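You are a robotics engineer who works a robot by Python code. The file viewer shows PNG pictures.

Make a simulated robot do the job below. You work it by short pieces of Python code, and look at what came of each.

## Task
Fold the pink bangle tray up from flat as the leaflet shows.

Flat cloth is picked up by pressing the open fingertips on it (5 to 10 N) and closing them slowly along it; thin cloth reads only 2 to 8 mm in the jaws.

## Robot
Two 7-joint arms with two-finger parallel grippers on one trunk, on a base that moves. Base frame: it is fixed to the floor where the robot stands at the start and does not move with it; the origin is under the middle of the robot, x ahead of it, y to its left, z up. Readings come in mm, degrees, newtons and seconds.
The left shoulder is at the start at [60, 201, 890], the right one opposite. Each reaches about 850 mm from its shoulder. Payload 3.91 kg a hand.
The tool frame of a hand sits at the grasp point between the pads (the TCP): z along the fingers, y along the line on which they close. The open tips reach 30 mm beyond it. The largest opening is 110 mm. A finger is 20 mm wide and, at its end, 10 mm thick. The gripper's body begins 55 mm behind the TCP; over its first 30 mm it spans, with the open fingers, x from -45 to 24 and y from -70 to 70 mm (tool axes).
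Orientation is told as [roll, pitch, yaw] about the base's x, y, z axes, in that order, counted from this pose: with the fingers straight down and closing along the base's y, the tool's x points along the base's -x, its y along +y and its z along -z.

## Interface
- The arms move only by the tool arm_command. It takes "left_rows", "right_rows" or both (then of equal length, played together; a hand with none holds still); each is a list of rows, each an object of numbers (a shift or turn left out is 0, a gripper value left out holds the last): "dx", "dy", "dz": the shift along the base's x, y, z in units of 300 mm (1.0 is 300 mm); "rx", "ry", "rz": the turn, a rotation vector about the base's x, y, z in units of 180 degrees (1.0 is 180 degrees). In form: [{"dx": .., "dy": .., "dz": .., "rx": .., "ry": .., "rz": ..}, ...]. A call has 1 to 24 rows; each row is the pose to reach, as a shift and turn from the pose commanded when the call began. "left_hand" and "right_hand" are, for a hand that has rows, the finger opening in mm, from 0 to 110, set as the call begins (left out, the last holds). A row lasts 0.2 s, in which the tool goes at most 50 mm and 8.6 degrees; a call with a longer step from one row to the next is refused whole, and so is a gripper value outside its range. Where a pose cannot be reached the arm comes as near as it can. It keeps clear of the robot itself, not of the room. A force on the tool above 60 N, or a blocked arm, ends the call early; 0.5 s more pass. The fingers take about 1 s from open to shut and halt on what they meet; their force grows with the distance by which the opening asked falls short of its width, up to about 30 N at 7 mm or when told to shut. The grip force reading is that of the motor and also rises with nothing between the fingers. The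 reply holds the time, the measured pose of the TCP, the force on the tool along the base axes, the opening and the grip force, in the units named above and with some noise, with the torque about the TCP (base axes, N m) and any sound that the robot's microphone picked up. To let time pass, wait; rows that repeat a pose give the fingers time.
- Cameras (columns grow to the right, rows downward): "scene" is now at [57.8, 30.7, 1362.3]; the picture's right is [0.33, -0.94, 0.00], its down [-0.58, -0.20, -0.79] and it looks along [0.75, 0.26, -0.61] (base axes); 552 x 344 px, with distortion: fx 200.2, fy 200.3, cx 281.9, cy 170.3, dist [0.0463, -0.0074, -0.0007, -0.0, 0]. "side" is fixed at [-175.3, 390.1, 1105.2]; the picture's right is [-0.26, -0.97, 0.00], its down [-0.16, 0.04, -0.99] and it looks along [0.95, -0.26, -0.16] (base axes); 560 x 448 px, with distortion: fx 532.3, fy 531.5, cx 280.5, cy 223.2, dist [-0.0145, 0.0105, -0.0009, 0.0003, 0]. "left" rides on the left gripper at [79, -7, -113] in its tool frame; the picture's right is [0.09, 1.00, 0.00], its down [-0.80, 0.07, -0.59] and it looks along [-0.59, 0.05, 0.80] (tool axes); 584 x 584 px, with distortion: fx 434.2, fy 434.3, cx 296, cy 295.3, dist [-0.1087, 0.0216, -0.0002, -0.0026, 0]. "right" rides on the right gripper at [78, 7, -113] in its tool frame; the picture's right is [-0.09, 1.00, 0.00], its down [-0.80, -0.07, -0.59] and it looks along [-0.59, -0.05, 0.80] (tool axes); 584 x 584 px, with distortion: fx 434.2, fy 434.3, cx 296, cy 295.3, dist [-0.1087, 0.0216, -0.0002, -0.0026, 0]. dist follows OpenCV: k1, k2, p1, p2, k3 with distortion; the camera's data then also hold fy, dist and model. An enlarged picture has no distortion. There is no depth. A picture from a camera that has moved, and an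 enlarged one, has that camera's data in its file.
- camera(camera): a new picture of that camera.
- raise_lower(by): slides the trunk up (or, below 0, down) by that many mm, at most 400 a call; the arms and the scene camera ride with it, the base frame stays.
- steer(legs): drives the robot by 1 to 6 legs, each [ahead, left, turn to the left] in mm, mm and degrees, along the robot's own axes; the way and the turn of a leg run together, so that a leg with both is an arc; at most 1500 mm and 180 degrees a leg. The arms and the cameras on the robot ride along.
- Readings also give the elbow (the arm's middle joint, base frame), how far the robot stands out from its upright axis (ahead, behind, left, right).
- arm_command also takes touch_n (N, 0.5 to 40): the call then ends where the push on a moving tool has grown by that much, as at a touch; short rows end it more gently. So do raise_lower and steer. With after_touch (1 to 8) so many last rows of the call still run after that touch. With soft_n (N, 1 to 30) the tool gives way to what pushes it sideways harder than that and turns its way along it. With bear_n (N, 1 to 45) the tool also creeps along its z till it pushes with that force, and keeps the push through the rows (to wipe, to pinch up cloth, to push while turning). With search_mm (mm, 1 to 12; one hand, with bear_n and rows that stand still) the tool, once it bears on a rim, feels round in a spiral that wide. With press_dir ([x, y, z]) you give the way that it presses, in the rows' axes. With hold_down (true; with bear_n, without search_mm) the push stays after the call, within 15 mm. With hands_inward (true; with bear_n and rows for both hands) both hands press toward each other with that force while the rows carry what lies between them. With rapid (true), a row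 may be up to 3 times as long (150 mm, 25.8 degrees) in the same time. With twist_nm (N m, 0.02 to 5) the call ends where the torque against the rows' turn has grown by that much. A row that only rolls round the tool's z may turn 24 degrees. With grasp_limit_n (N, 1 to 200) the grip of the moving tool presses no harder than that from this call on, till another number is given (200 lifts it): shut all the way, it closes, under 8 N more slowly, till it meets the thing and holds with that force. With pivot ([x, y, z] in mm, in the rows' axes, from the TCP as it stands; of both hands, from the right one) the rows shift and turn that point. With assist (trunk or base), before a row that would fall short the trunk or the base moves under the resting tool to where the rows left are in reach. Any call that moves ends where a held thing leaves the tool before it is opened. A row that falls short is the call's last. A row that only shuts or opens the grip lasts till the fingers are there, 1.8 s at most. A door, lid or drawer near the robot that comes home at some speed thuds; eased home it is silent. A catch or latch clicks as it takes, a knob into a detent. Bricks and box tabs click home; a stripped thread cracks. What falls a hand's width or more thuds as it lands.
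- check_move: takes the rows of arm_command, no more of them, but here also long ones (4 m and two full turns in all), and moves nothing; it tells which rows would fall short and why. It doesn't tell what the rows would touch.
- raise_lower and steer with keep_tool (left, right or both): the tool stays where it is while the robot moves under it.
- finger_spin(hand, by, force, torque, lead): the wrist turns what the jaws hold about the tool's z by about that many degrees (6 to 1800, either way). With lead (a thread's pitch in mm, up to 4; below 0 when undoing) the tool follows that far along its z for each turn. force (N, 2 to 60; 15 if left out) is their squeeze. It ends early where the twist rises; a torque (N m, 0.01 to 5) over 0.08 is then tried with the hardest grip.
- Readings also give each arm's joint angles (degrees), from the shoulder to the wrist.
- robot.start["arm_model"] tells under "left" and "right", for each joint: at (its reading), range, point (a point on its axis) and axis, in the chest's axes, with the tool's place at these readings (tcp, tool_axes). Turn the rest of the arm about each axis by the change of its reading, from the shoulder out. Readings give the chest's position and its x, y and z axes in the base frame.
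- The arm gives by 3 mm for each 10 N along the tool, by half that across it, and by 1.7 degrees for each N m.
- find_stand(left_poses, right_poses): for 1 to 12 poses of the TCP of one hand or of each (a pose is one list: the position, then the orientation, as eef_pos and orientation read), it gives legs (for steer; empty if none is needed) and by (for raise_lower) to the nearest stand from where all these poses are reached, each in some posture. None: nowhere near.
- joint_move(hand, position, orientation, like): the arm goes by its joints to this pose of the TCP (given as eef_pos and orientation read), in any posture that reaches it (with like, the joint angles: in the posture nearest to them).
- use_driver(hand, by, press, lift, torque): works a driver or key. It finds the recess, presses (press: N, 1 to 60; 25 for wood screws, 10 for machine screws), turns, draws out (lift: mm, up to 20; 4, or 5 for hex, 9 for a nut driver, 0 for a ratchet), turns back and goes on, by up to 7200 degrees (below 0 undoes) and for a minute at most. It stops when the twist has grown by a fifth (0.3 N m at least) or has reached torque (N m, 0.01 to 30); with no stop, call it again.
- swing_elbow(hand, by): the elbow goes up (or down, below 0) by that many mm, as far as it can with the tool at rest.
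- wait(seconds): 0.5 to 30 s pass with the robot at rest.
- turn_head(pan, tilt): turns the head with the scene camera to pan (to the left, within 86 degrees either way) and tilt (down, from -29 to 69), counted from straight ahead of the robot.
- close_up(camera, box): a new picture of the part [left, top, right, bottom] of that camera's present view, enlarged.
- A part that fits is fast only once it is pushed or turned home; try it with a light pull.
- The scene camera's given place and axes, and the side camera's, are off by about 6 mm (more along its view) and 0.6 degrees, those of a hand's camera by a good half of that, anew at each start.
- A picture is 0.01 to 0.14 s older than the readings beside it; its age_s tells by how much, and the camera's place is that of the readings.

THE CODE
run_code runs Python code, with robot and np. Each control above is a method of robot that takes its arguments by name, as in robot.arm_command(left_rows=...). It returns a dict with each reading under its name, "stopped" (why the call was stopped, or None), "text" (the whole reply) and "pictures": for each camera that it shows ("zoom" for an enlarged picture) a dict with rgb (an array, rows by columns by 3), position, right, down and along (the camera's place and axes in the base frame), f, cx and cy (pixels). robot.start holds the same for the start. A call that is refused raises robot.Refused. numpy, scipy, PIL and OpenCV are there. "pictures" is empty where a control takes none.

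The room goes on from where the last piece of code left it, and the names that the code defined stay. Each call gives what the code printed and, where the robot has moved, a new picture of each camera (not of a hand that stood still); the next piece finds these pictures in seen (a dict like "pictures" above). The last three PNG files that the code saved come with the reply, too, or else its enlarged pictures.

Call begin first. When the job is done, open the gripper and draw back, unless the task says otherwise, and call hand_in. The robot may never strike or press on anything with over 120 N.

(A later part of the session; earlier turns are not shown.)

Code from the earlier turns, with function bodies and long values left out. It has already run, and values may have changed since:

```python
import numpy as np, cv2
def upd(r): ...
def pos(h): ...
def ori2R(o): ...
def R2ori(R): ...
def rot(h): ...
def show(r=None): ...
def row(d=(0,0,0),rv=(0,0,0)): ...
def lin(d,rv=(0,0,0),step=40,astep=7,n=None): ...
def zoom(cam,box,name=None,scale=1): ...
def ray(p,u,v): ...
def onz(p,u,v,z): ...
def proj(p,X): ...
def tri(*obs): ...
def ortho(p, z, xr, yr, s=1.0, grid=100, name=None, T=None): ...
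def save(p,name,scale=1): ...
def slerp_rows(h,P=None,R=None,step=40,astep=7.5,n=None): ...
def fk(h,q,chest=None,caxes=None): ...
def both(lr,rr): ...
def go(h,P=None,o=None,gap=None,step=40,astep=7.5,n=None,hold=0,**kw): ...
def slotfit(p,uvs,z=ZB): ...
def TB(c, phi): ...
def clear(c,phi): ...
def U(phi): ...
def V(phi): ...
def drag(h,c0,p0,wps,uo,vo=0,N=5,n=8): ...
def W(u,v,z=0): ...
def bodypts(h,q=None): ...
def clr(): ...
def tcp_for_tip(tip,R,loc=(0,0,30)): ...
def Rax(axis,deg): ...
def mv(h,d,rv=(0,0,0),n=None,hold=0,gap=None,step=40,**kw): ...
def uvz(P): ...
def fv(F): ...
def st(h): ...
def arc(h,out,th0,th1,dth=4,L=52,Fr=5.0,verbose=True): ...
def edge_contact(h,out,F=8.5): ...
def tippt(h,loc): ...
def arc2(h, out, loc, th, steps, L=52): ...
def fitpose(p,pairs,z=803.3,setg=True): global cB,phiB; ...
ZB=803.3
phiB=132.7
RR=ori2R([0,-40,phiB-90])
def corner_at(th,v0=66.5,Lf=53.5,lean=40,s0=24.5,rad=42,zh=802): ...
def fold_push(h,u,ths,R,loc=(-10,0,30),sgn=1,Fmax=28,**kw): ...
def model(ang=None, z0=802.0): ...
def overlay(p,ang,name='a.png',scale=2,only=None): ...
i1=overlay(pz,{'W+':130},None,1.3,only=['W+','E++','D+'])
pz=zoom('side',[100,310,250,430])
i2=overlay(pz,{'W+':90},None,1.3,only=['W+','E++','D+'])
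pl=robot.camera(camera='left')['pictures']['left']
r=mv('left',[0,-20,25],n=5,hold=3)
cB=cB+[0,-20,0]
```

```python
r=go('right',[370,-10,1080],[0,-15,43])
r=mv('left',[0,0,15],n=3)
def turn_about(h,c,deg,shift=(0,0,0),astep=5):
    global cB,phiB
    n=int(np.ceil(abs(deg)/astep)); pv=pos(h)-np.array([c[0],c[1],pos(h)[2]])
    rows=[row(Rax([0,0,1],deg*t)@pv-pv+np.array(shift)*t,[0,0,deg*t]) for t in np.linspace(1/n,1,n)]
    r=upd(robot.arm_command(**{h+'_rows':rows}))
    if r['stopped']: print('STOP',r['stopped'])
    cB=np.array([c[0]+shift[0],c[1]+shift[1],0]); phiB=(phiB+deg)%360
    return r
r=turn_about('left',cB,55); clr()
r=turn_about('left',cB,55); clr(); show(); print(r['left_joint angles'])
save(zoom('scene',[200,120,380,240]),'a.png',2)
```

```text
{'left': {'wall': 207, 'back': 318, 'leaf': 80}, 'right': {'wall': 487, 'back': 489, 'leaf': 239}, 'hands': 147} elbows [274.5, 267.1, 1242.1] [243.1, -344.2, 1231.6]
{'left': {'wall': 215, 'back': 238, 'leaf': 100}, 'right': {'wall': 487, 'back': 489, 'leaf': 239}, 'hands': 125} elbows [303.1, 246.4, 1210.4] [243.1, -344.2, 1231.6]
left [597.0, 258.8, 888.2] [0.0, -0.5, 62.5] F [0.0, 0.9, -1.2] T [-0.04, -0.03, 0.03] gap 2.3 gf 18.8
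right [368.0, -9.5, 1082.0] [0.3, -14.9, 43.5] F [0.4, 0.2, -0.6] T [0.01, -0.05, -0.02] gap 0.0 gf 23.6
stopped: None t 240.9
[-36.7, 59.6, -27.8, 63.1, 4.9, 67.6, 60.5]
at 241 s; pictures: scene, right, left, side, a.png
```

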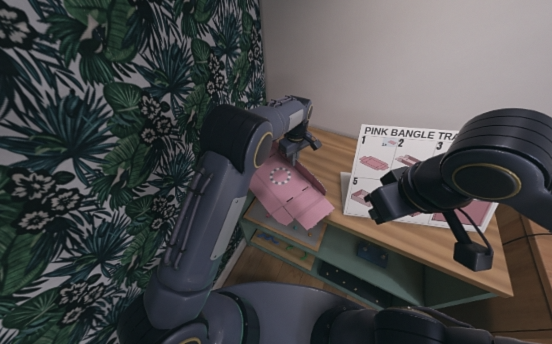

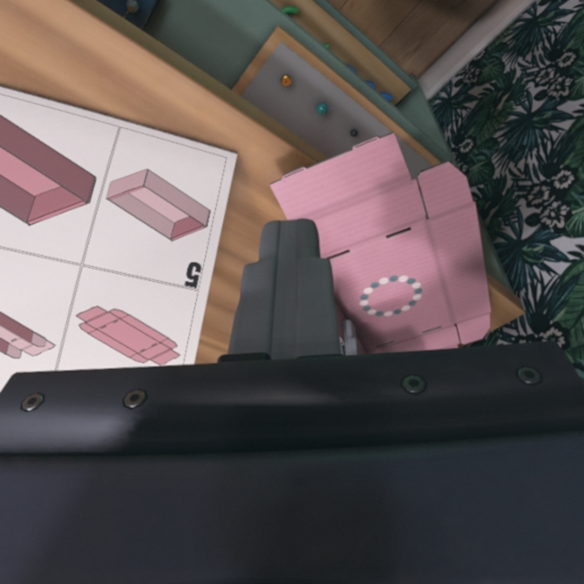

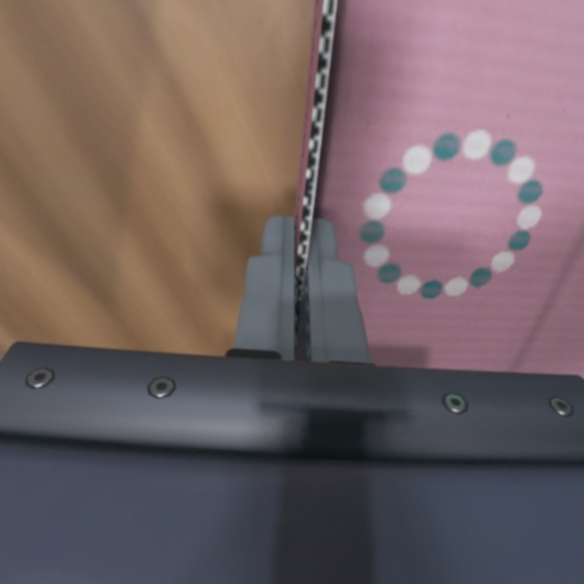

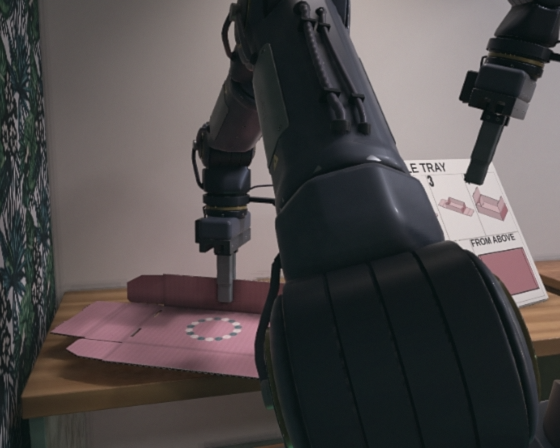

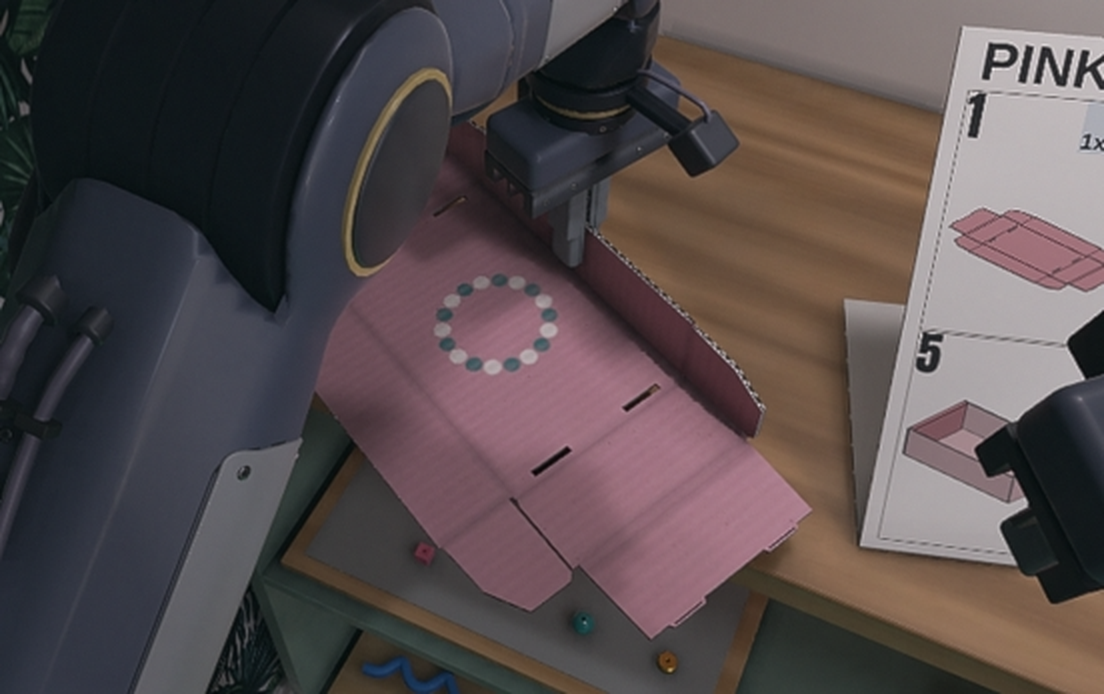

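```python
r=turn_about('left',cB,35); clr()
i1=zoom('scene',[200,120,380,240])['rgb']
r=turn_about('left',cB,35); clr(); print(r['left_joint angles'])
phiB=(phiB-180)%360
cB=np.array([540,305,0.])
r=go('left',W(2,-63,862),[0,0,phiB],step=10); st('left')
r=go('left',W(2,-63,851.5),[0,0,phiB],step=2,touch_n=3); st('left'); clr()
save(np.vstack([i1,zoom('scene',[200,120,380,240])['rgb']]),'a.png',1.5)
```

```text
{'left': {'wall': 193, 'back': 232, 'leaf': 120}, 'right': {'wall': 487, 'back': 489, 'leaf': 239}, 'hands': 125} elbows [314.0, 246.1, 1202.3] [243.1, -344.2, 1231.6]
{'left': {'wall': 132, 'back': 252, 'leaf': 179}, 'right': {'wall': 487, 'back': 489, 'leaf': 239}, 'hands': 121} elbows [309.2, 243.6, 1207.1] [243.1, -344.2, 1231.6]
[-36.9, 60.5, -44.1, 64.6, 18.6, 69.0, 114.9]
left uvz [  1.  -61.7 860.4] F(uvz) [-0.8 -0.3 -0.8] ori [-0.2, 0.3, 132.5] gap 2.3
left uvz [  4.2 -63.5 852.4] F(uvz) [-0.1  0.5  0.3] ori [-0.1, 0.0, 132.9] gap 2.3
{'left': {'wall': 112, 'back': 254, 'leaf': 206}, 'right': {'wall': 487, 'back': 489, 'leaf': 240}, 'hands': 129} elbows [318.3, 253.5, 1197.1] [243.1, -344.2, 1231.6]
at 247 s; pictures: scene, left, side, a.png
```

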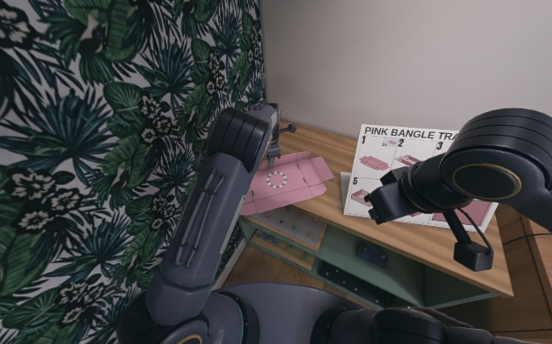

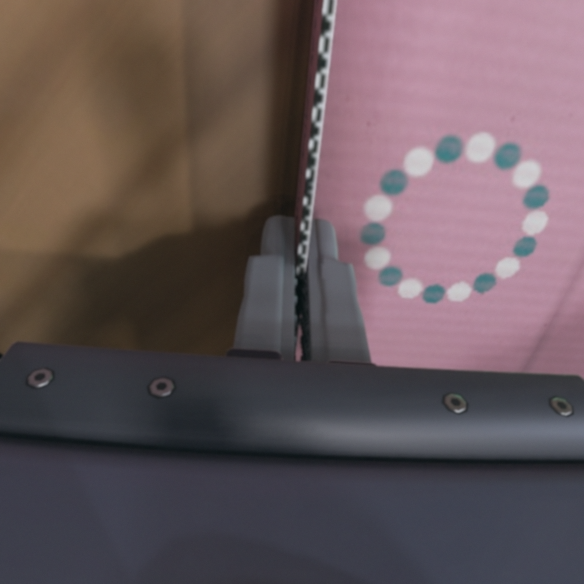

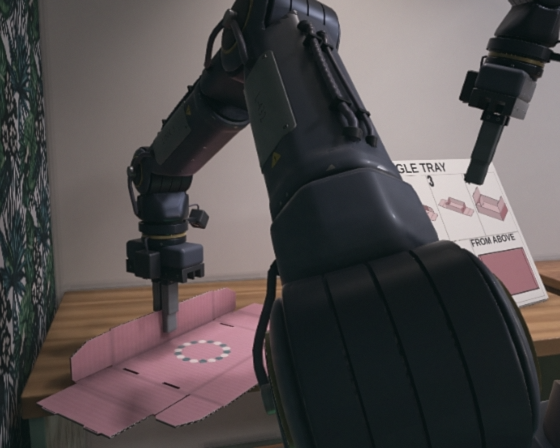

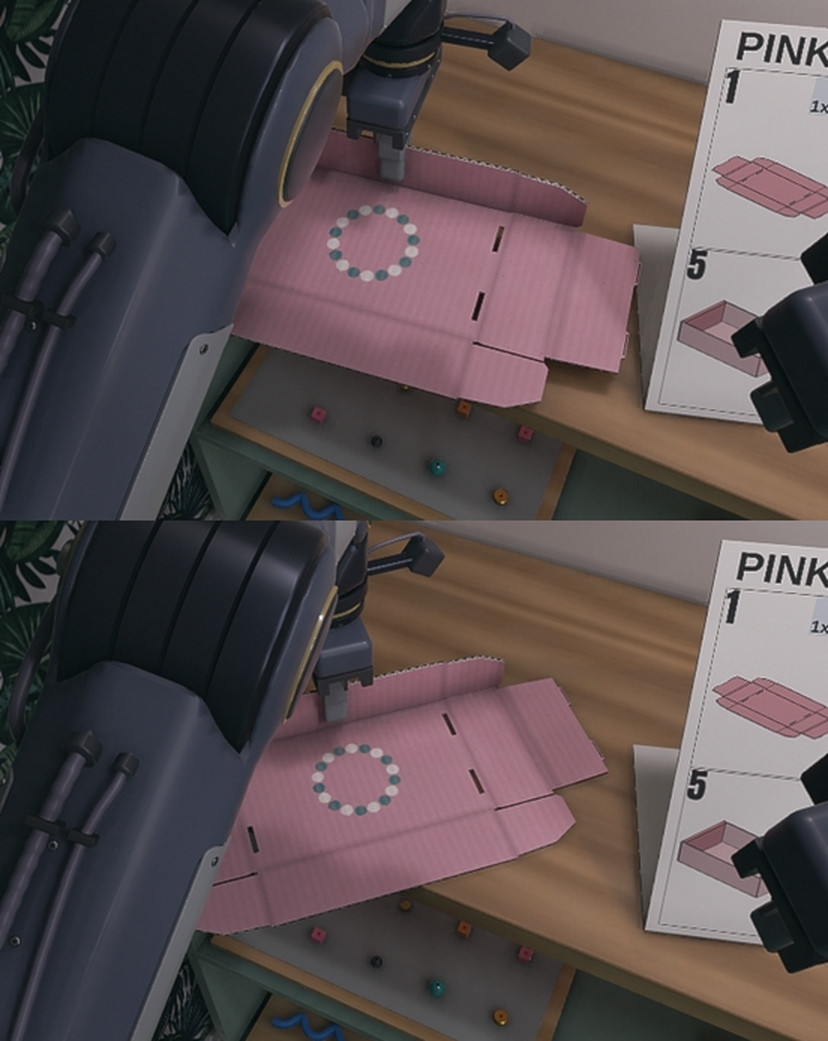

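```python
r=mv('left',[0,0,-1],hold=1)
r=mv('left',[0,0,0],gap=40,hold=4)
r=mv('left',[0,0,70])
r=go('left',W(-10,0,950),[0,0,20]); clr()
r=go('left',W(25,0,950),[0,0,phiB-180],gap=100); clr()
pl=robot.camera(camera='left')['pictures']['left']; overlay(pl,{'W-':93},'a.png',1.8)
```

```text
{'left': {'wall': 154, 'back': 308, 'leaf': 153}, 'right': {'wall': 487, 'back': 489, 'leaf': 240}, 'hands': 192} elbows [254.5, 295.6, 1259.7] [243.1, -344.2, 1231.6]
{'left': {'wall': 129, 'back': 317, 'leaf': 205}, 'right': {'wall': 487, 'back': 489, 'leaf': 240}, 'hands': 230} elbows [228.6, 345.5, 1266.4] [243.1, -344.2, 1231.6]
at 256 s; pictures: scene, left, side, a.png
```

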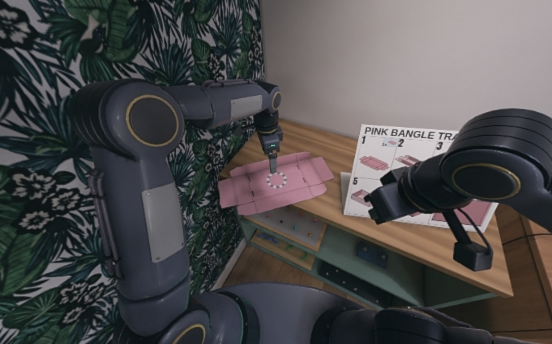

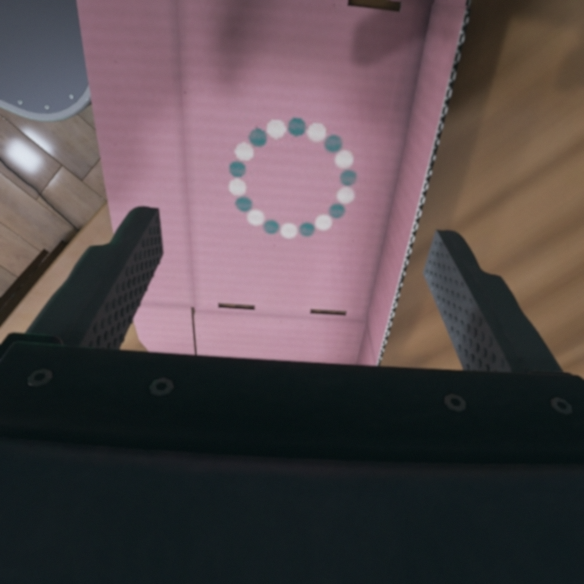

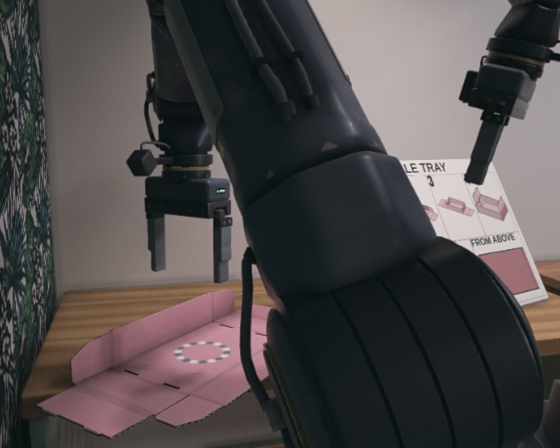

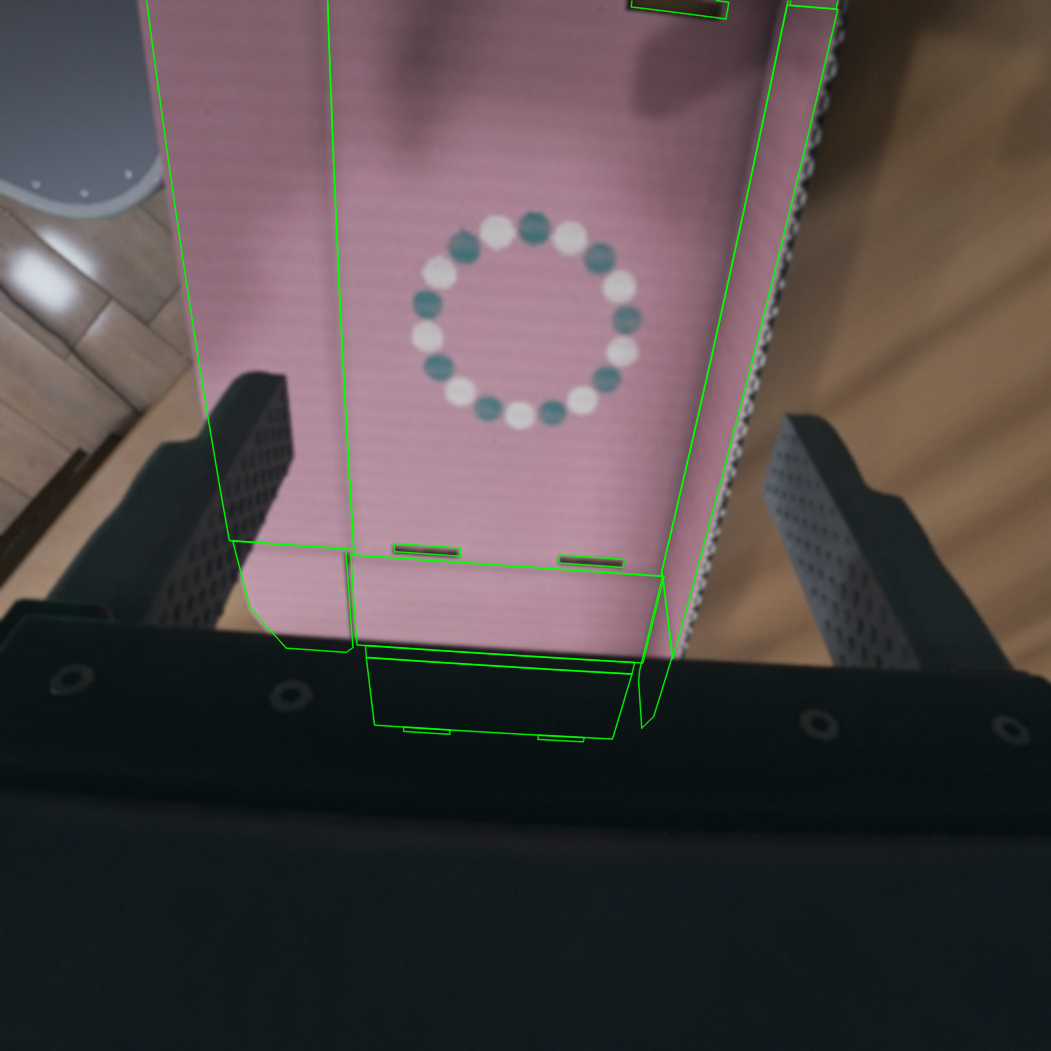

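```python
RL=ori2R([0,-15,phiB+90-360])
r=go('left',tcp_for_tip(W(15,2,ZB+85),RL),RL,gap=0); clr()
r=go('left',tcp_for_tip(W(15,2,ZB+9),RL),RL,step=25); 
r=upd(robot.arm_command(left_rows=[row()]*8,bear_n=25,press_dir=[0,0,-1],hold_down=True)); st('left'); clr()
RR=ori2R([0,-40,phiB-90])
r=go('right',[400,170,1020],[0,-25,43]); clr()
r=go('right',tcp_for_tip(W(55,150,ZB+60),RR),RR); clr()
r=go('right',tcp_for_tip(W(55,140,ZB-28),RR),RR); 
r=go('right',tcp_for_tip(W(55,113,ZB-28),RR),RR); clr(); st('right')
fold_push('right',55,[6,14,22,30,38,45,52,62,74,86,98,110,120,128],RR)
r=upd(robot.wait(seconds=2)); st('right'); st('left')
fold_push('right',55,[112,96,76],RR)
pz=zoom('side',[30,280,290,448]); overlay(pz,{'W+':90,'W-':90})
```

```text
{'left': {'wall': 74, 'back': 280, 'leaf': 191}, 'right': {'wall': 487, 'back': 489, 'leaf': 239}, 'hands': 259} elbows [276.7, 399.1, 1206.8] [243.1, -344.2, 1231.6]
left uvz [ 15.7  -4.2 834.2] F(uvz) [ 4.6  2.4 24.8] ori [-0.1, -14.8, -136.8] gap 0.0
{'left': {'wall': 68, 'back': 280, 'leaf': 200}, 'right': {'wall': 488, 'back': 491, 'leaf': 240}, 'hands': 260} elbows [296.6, 407.9, 1173.7] [243.1, -344.2, 1231.6]
{'left': {'wall': 67, 'back': 280, 'leaf': 200}, 'right': {'wall': 319, 'back': 468, 'leaf': 174}, 'hands': 116} elbows [296.6, 407.9, 1173.7] [215.2, -153.3, 1328.5]
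{'left': {'wall': 67, 'back': 281, 'leaf': 201}, 'right': {'wall': 268, 'back': 504, 'leaf': 177}, 'hands': 107} elbows [296.6, 407.9, 1173.7] [127.7, 30.5, 1288.9]
{'left': {'wall': 67, 'back': 280, 'leaf': 200}, 'right': {'wall': 246, 'back': 477, 'leaf': 153}, 'hands': 80} elbows [296.6, 407.9, 1173.7] [154.4, 129.3, 1224.9]
right uvz [ 53.6 132.4 796.8] F(uvz) [-0.2 -0.1 -0.1] ori [-0.1, -40.0, 43.1] gap 0.0
th 6 corner [ 54.5 108.7 788.8] F [-2.4  2.7 -2.8] Ft 3.1 Fr 2.4
th 14 corner [ 56.1 105.8 797.8] F [-2.   4.4 -3.5] Ft 4.5 Fr 3.5
th 22 corner [ 55.7 101.6 807.4] F [ 1.3  2.7 -4.5] Ft 5.2 Fr 0.9
th 30 corner [ 53.6 101.9 813.6] F [ 0.9  1.5 -3.5] Ft 3.8 Fr -0.4
th 38 corner [ 54.3 101.7 824.8] F [-1.3  1.8 -4.5] Ft 4.6 Fr -1.4
th 45 corner [ 53.7  96.3 828.5] F [-3.1  3.4 -3.9] Ft 5.2 Fr -0.3
th 52 corner [ 57.6  94.2 834.5] F [-0.6  4.6 -4. ] Ft 6.1 Fr -0.3
th 62 corner [ 55.1  88.2 837. ] F [ 0.9  4.6 -2.4] Ft 5.2 Fr 0.1
th 74 corner [ 53.4  80.1 844.4] F [-0.4  5.6 -0.8] Ft 5.6 Fr 0.8
th 86 corner [ 56.5  70.  843.7] F [ 0.6  5.3 -1.1] Ft 5.3 Fr -0.7
th 98 corner [ 56.1  62.3 843.4] F [ 1.2  4.6 -1.1] Ft 4.4 Fr -1.7
th 110 corner [ 54.6  54.2 843. ] F [ 1.7  4.5 -1.2] Ft 3.8 Fr -2.7
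th 120 corner [ 54.8  45.6 839.4] F [1.2 4.2 1.6] Ft 4.5 Fr -0.7
th 128 corner [ 54.4  41.4 835.3] F [0.5 4.7 2.7] Ft 5.4 Fr -0.8
right uvz [ 54.4  68.  851.7] F(uvz) [-0.1  5.   2.6] ori [-0.1, -40.1, 42.5] gap 0.0
left uvz [ 15.1  -5.1 834.5] F(uvz) [ 2.1  0.7 24. ] ori [0.2, -14.6, -136.9] gap 0.0
th 112 corner [ 54.   52.1 842. ] F [0.8 1.9 2.9] Ft 2.9 Fr 2.0
th 96 corner [ 55.3  62.2 842.3] F [-0.4  2.3  0.3] Ft 2.3 Fr 0.1
th 76 corner [ 55.8  79.2 843.7] F [-0.3  0.1  0.2] Ft 0.1 Fr 0.2
at 286 s; pictures: scene, right, left, side, a.png
```

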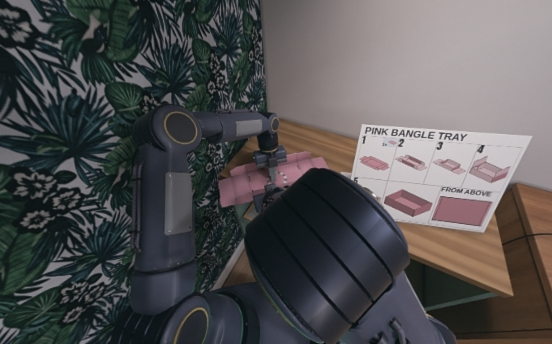

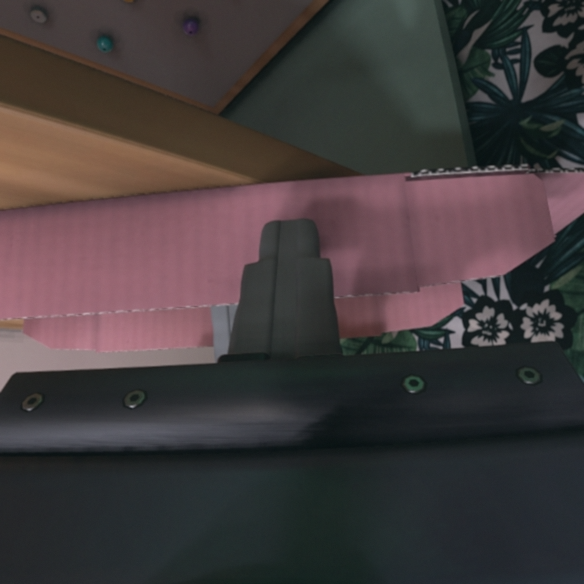

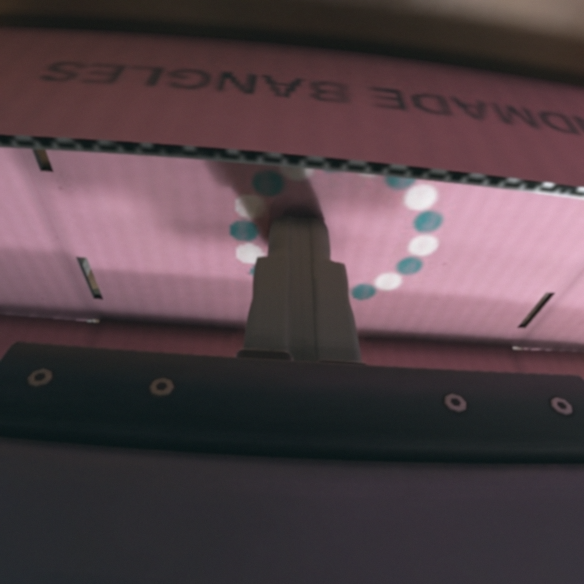

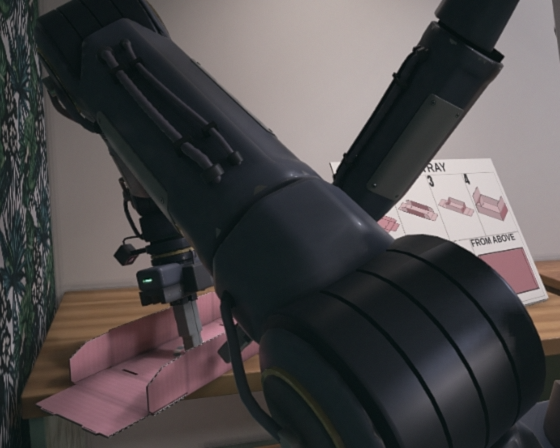

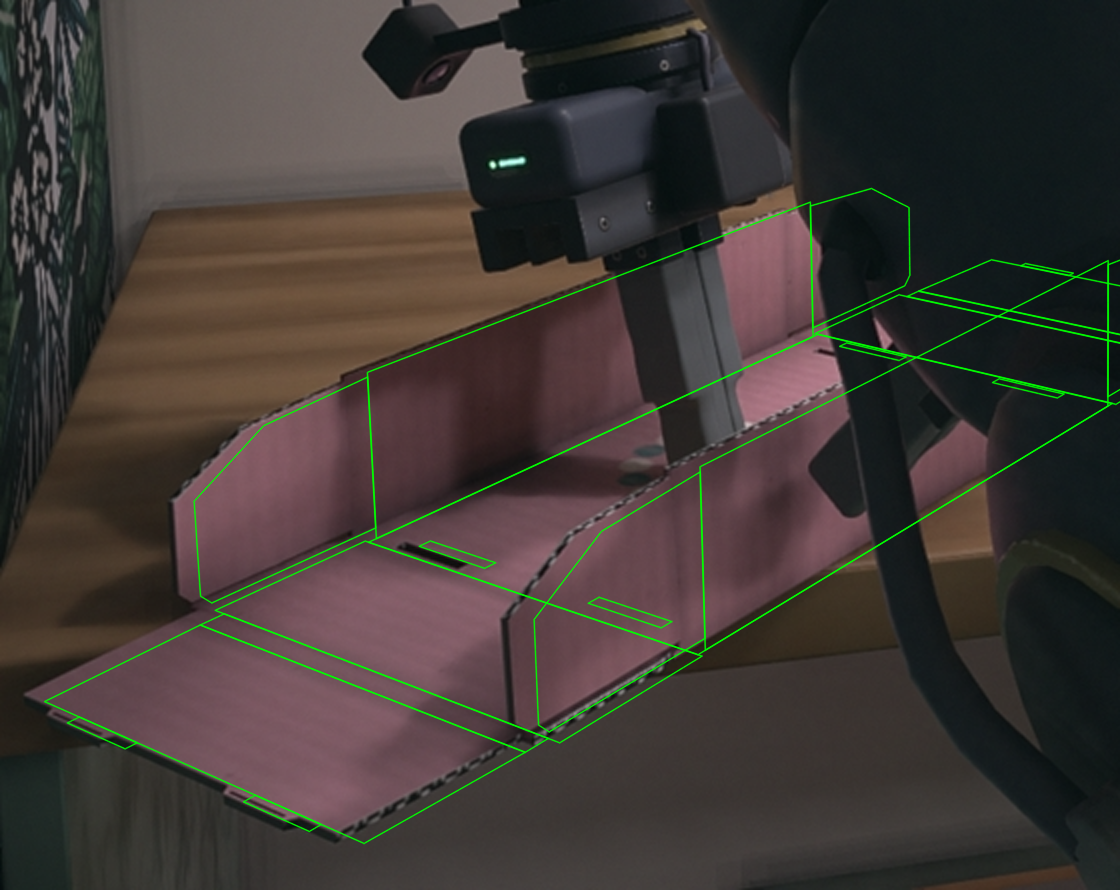

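```python
r=go('right',pos('right')+V(phiB)*30+[0,0,60],RR)
r=go('right',[400,60,1050],[0,-15,43]); 
r=go('right',[370,-10,1080],[0,-15,43]); clr()
r=mv('left',[0,0,90],step=30)
r=go('left',W(0,-64,930),[0,0,phiB-180],gap=40); clr()
pl=robot.camera(camera='left')['pictures']['left']; overlay(pl,{'W-':90,'W+':92},'a.png',1.8)
```

```text
{'left': {'wall': 68, 'back': 280, 'leaf': 200}, 'right': {'wall': 487, 'back': 490, 'leaf': 240}, 'hands': 261} elbows [296.6, 407.9, 1173.7] [250.2, -343.7, 1233.0]
{'left': {'wall': 104, 'back': 254, 'leaf': 211}, 'right': {'wall': 485, 'back': 488, 'leaf': 238}, 'hands': 224} elbows [281.0, 348.1, 1220.2] [251.9, -343.5, 1228.8]
at 294 s; pictures: scene, right, left, side, a.png
```

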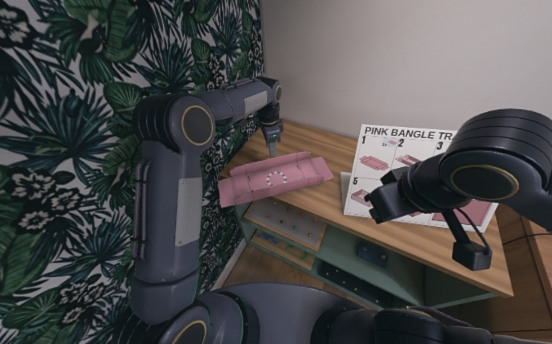

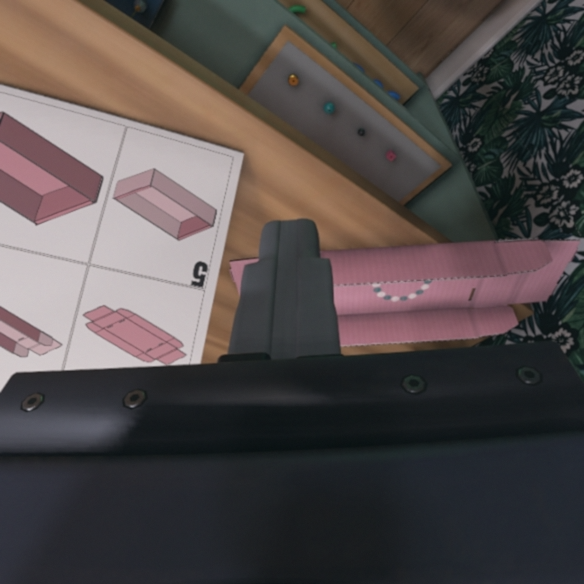

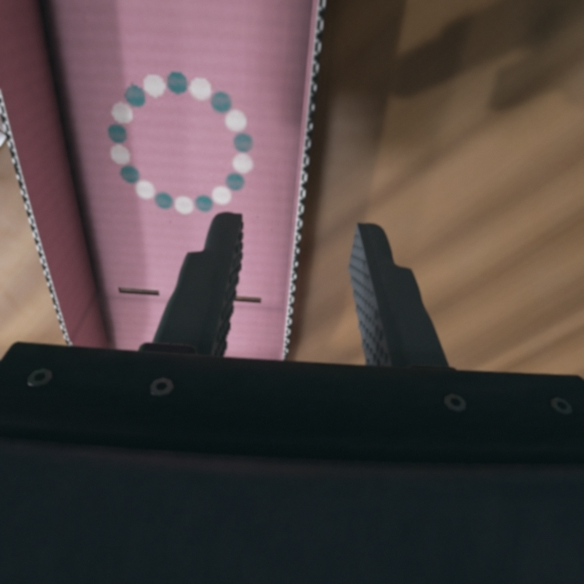

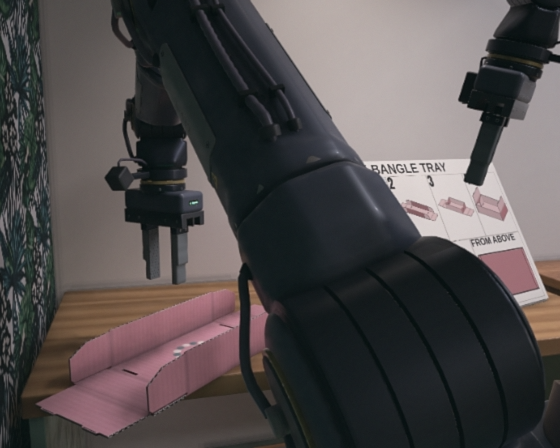

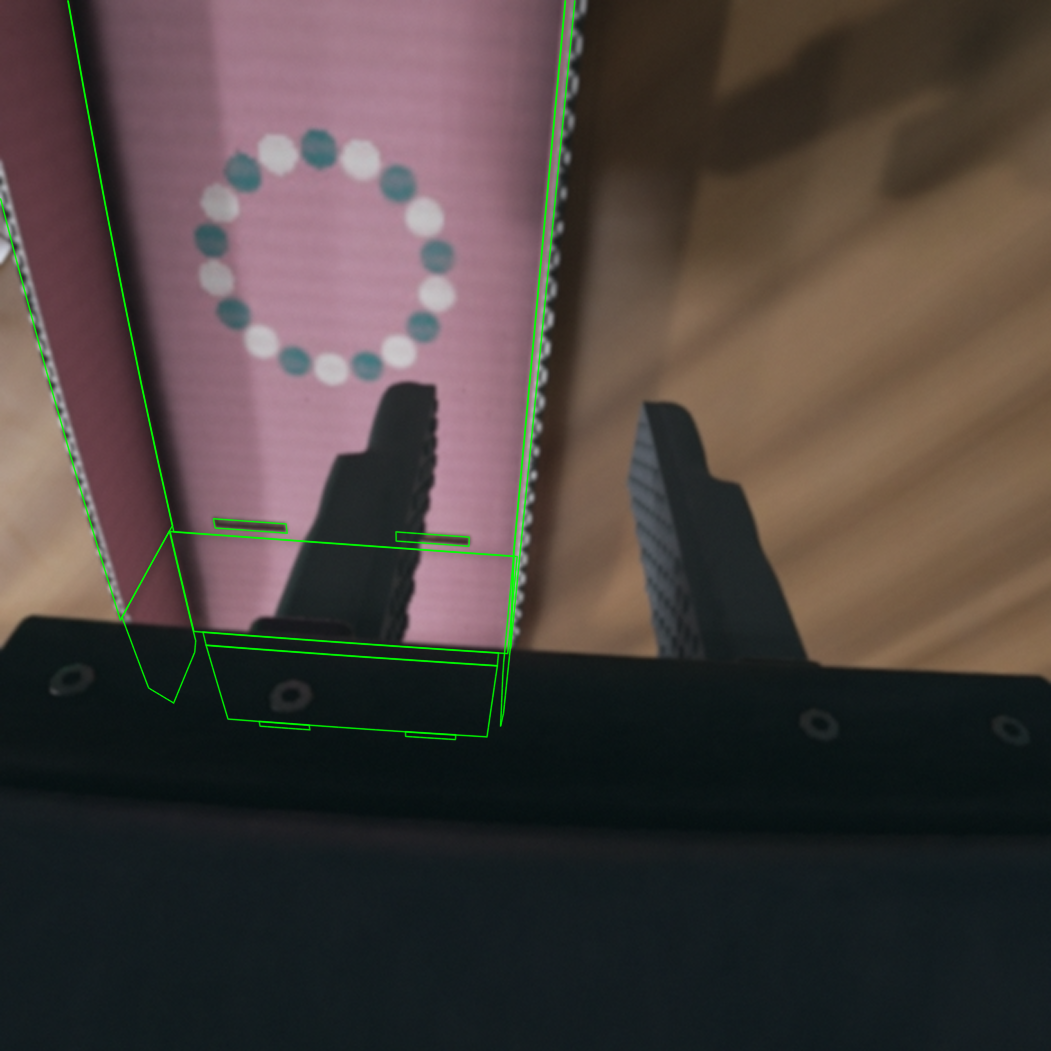

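```python
def grab_wall(h,v,yaw,u=0):
    r=go(h,W(u,v,875),[0,0,yaw],step=25)
    r=go(h,W(u,v,849),[0,0,yaw],step=10); 
    r=mv(h,[0,0,0],gap=0,hold=5,grasp_limit_n=20); st(h)
    return pos(h)[2]
def put_down(h,z0):
    P=pos(h); r=go(h,[P[0],P[1],z0+8],step=10)
    r=mv(h,[0,0,z0-0.5-pos(h)[2]],n=5,touch_n=3); st(h)
    r=mv(h,[0,0,0],gap=40,hold=4)
    r=mv(h,[0,0,70],step=25)
z0=grab_wall('left',-66.5,phiB-180)
r=mv('left',[0,0,30],n=4)
r=turn_about('left',cB,67.3,shift=(25,-15,0)); clr()
put_down('left',z0)
r=go('left',W(40,0,960),[0,0,phiB-180],gap=100); clr()
pl=robot.camera(camera='left')['pictures']['left']; overlay(pl,{'W-':90,'W+':90},'a.png',1.8)
```

```text
left uvz [ -0.7 -64.8 850.2] F(uvz) [-0.5 -0.7  1.5] ori [0.1, -0.1, -47.3] gap 2.4
{'left': {'wall': 100, 'back': 313, 'leaf': 214}, 'right': {'wall': 485, 'back': 488, 'leaf': 238}, 'hands': 202} elbows [273.7, 317.4, 1239.6] [251.9, -343.5, 1228.8]
left uvz [ -1.9 -67.  849.5] F(uvz) [-0.7 -0.2  0. ] ori [0.0, -0.1, 19.8] gap 2.4
{'left': {'wall': 178, 'back': 328, 'leaf': 136}, 'right': {'wall': 485, 'back': 488, 'leaf': 238}, 'hands': 178} elbows [234.9, 284.2, 1275.4] [252.2, -343.1, 1232.7]
at 309 s; pictures: scene, left, side, a.png
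```

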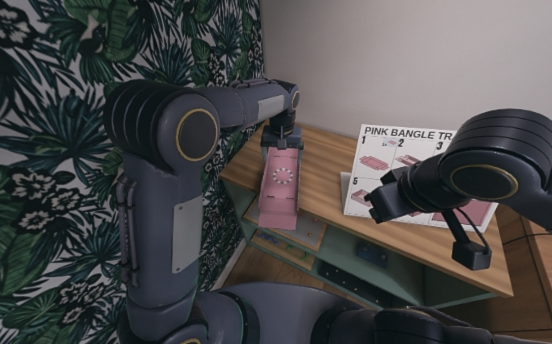

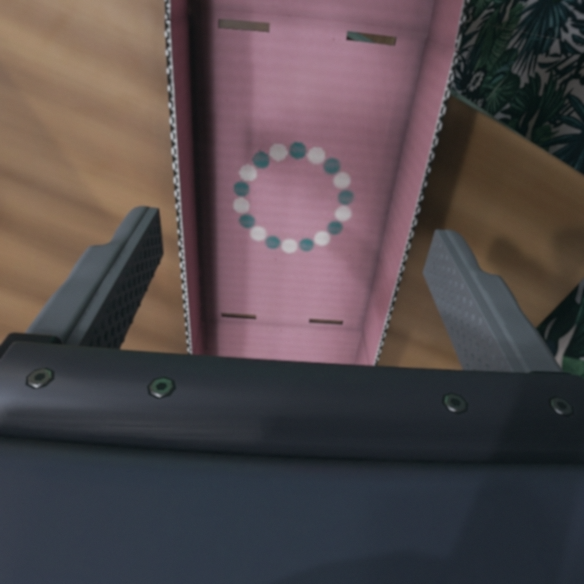

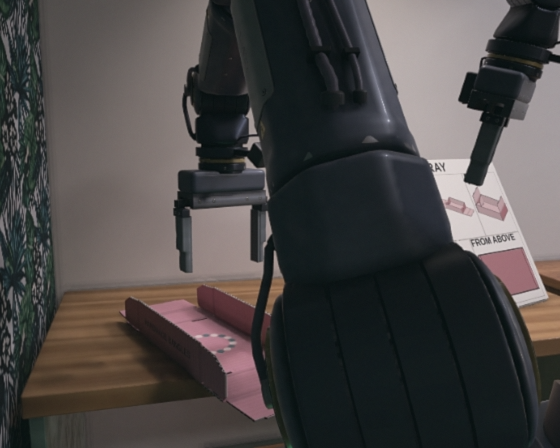

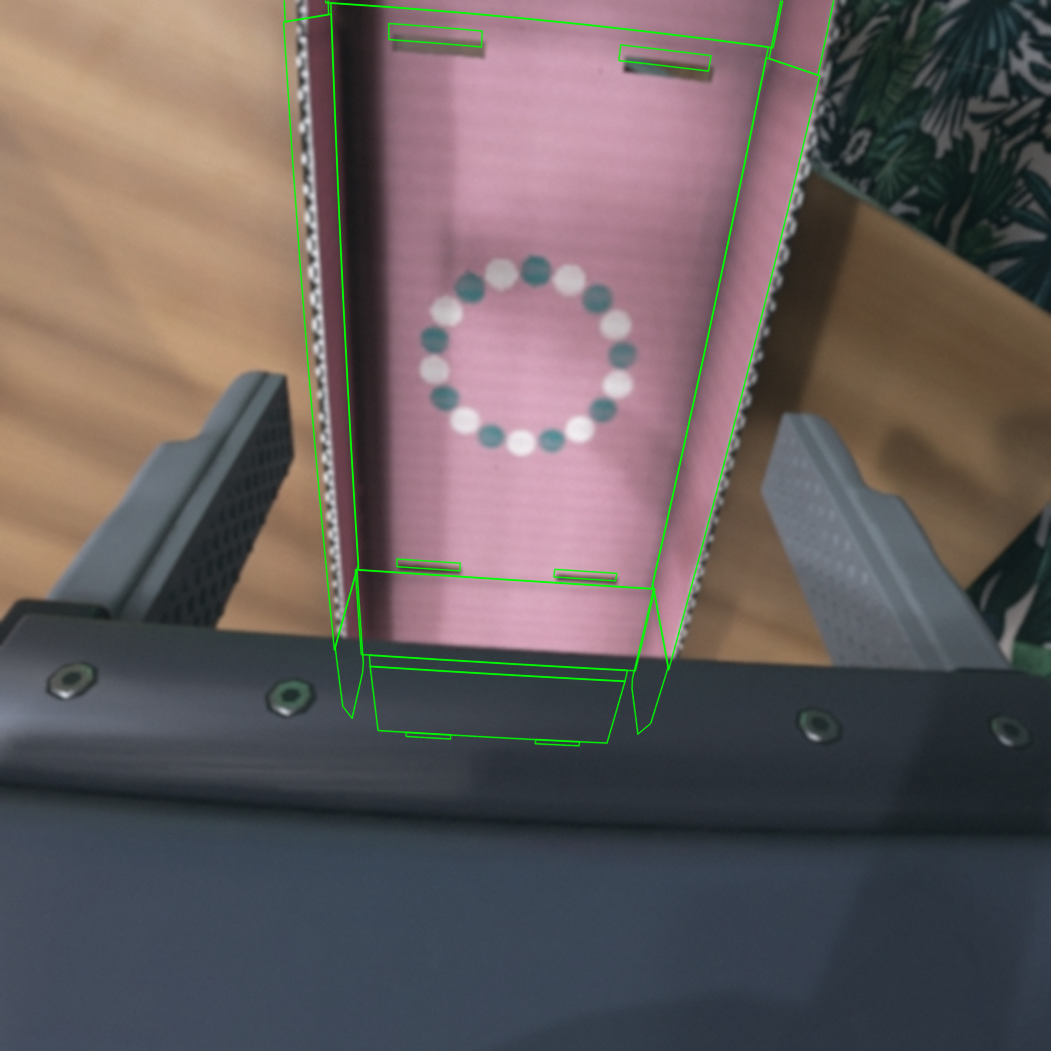

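```python
fitpose(pl,[((102.4,35),(438/1.8,45/1.8)),((102.4,-35),(667/1.8,70/1.8)),((-102.4,35),(429/1.8,569/1.8)),((-102.4,-35),(586/1.8,579/1.8))])
def hold_base(u=-50,N=20,yaw=None,pitch=-10):
    RL=ori2R([0,pitch,phiB-360 if yaw is None else yaw])
    r=go('left',tcp_for_tip(W(u/2,0,ZB+110),ori2R([0,0,-70])),[0,0,-70],gap=0)
    r=go('left',tcp_for_tip(W(u,0,ZB+85),RL),RL); clr()
    r=go('left',tcp_for_tip(W(u,0,ZB+8),RL),RL,step=25)
    r=upd(robot.arm_command(left_rows=[row()]*8,bear_n=N,press_dir=[0,0,-1],hold_down=True)); st('left'); clr(); print(r['left_joint angles'])
hold_base()
RE=ori2R([0,-15,phiB-180])
r=go('right',[400,130,1000],RE); clr()
r=go('right',tcp_for_tip(W(150,92,890),RE),RE); clr(); print(r['right_joint angles'])
pr=robot.camera(camera='right')['pictures']['right']; overlay(pr,{'W-':89,'W+':93},'a.png',1.8)
```

```text
centre [567.4 292. ] phi 199.9 res [0.2 0.5 0.2 0.4]
{'left': {'wall': 119, 'back': 181, 'leaf': 165}, 'right': {'wall': 486, 'back': 488, 'leaf': 238}, 'hands': 223} elbows [335.5, 352.6, 1146.4] [251.7, -344.0, 1230.1]
left uvz [-54.3   1.2 833.7] F(uvz) [ 3.1 -1.  19.8] ori [0.1, -9.6, -159.8] gap 0.3
{'left': {'wall': 114, 'back': 179, 'leaf': 183}, 'right': {'wall': 487, 'back': 489, 'leaf': 239}, 'hands': 231} elbows [351.1, 359.1, 1114.1] [253.4, -342.5, 1231.0]
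[-10.0, 71.0, 14.7, 42.7, -29.9, 84.3, -153.7]
{'left': {'wall': 114, 'back': 179, 'leaf': 184}, 'right': {'wall': 332, 'back': 477, 'leaf': 170}, 'hands': 82} elbows [351.1, 359.1, 1114.1] [220.3, -139.2, 1324.2]
{'left': {'wall': 112, 'back': 178, 'leaf': 185}, 'right': {'wall': 308, 'back': 425, 'leaf': 97}, 'hands': 83} elbows [351.1, 359.1, 1114.1] [246.6, -46.1, 1314.7]
[-63.3, 30.4, -36.4, 114.6, -11.7, 38.1, 38.2]
at 321 s; pictures: scene, right, left, side, a.png
```

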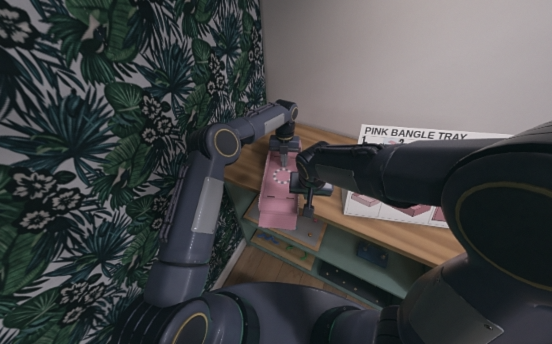

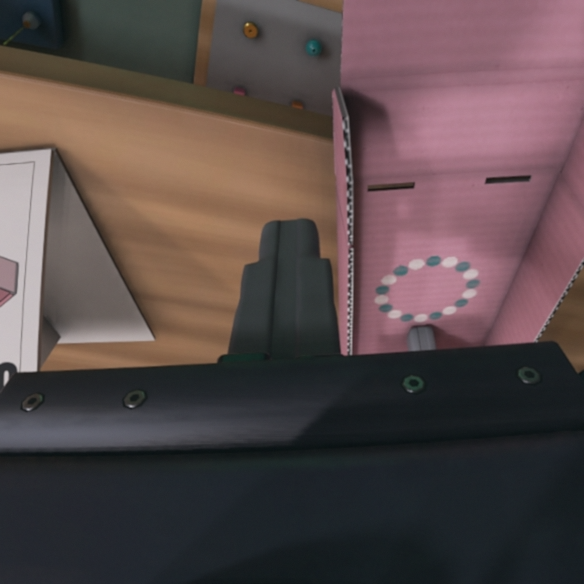

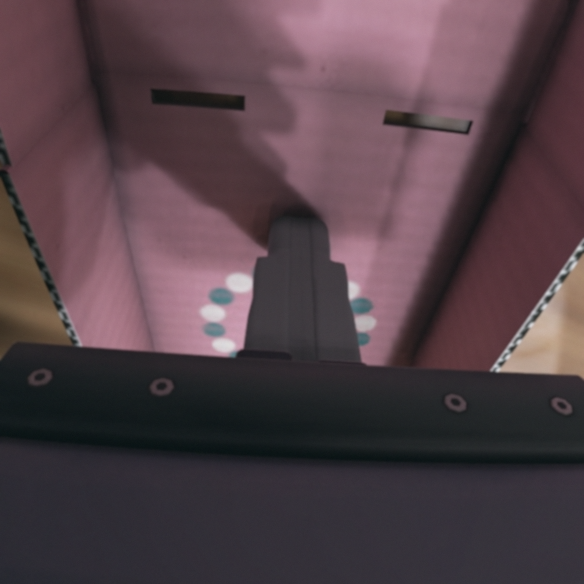

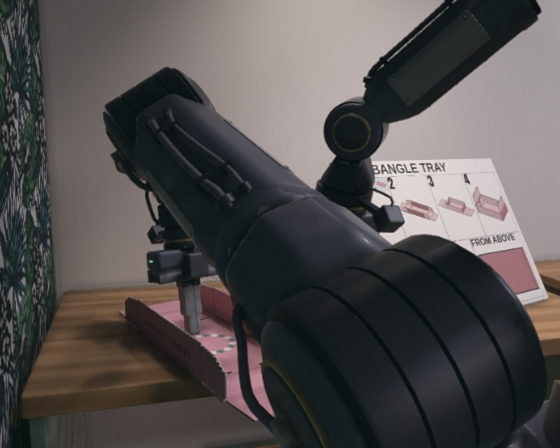

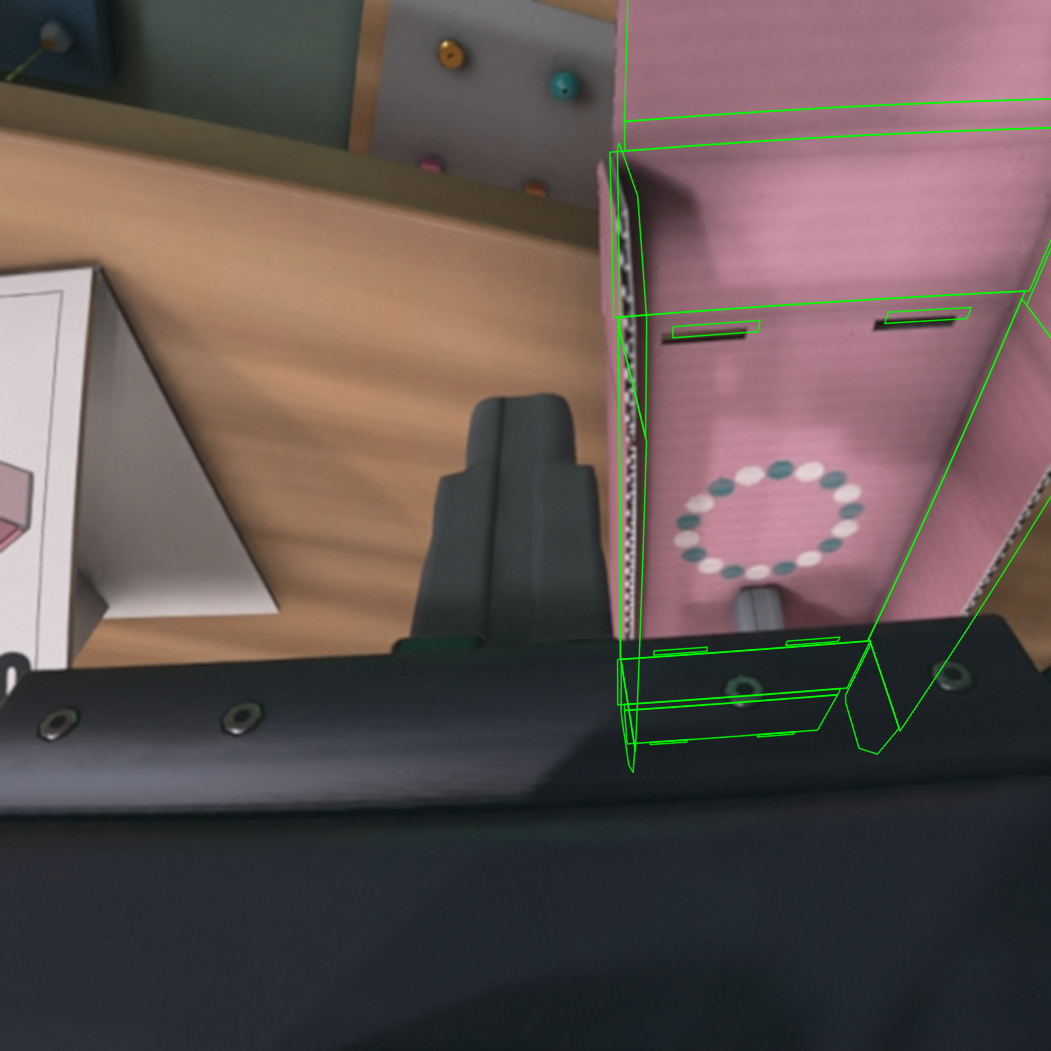

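```python
def cam_in_tool(p,h):
    R=rot(h); return dict(p,position=R.T@(np.array(p['position'])-pos(h)),right=R.T@np.array(p['right']),down=R.T@np.array(p['down']),along=R.T@np.array(p['along']))
outs=[]
for h in ('left','right'):
    p=zoom(h,[230,170,370,310]); ct=cam_in_tool(p,h); print(h,ct['position'])
    im=np.ascontiguousarray(p['rgb']).copy(); im=np.clip(im*1.6,0,255).astype(np.uint8)
    for seg in ([(10,-10,30),(10,10,30)],[(10,0,30),(10,0,-10)],[(10,-10,30),(10,-10,10)],[(10,10,30),(10,10,10)]):
        uv=proj(ct,seg); cv2.line(im,tuple(np.round(uv[0]).astype(int)),tuple(np.round(uv[1]).astype(int)),(0,255,0),1)
    outs.append(im); print(p['f'])
save(np.hstack(outs),'a.png')
```

```text
left [  79.2   -7.3 -115. ]
1789.9
right [  77.3    6.  -113. ]
1789.9
at 321 s; pictures: a.png
```

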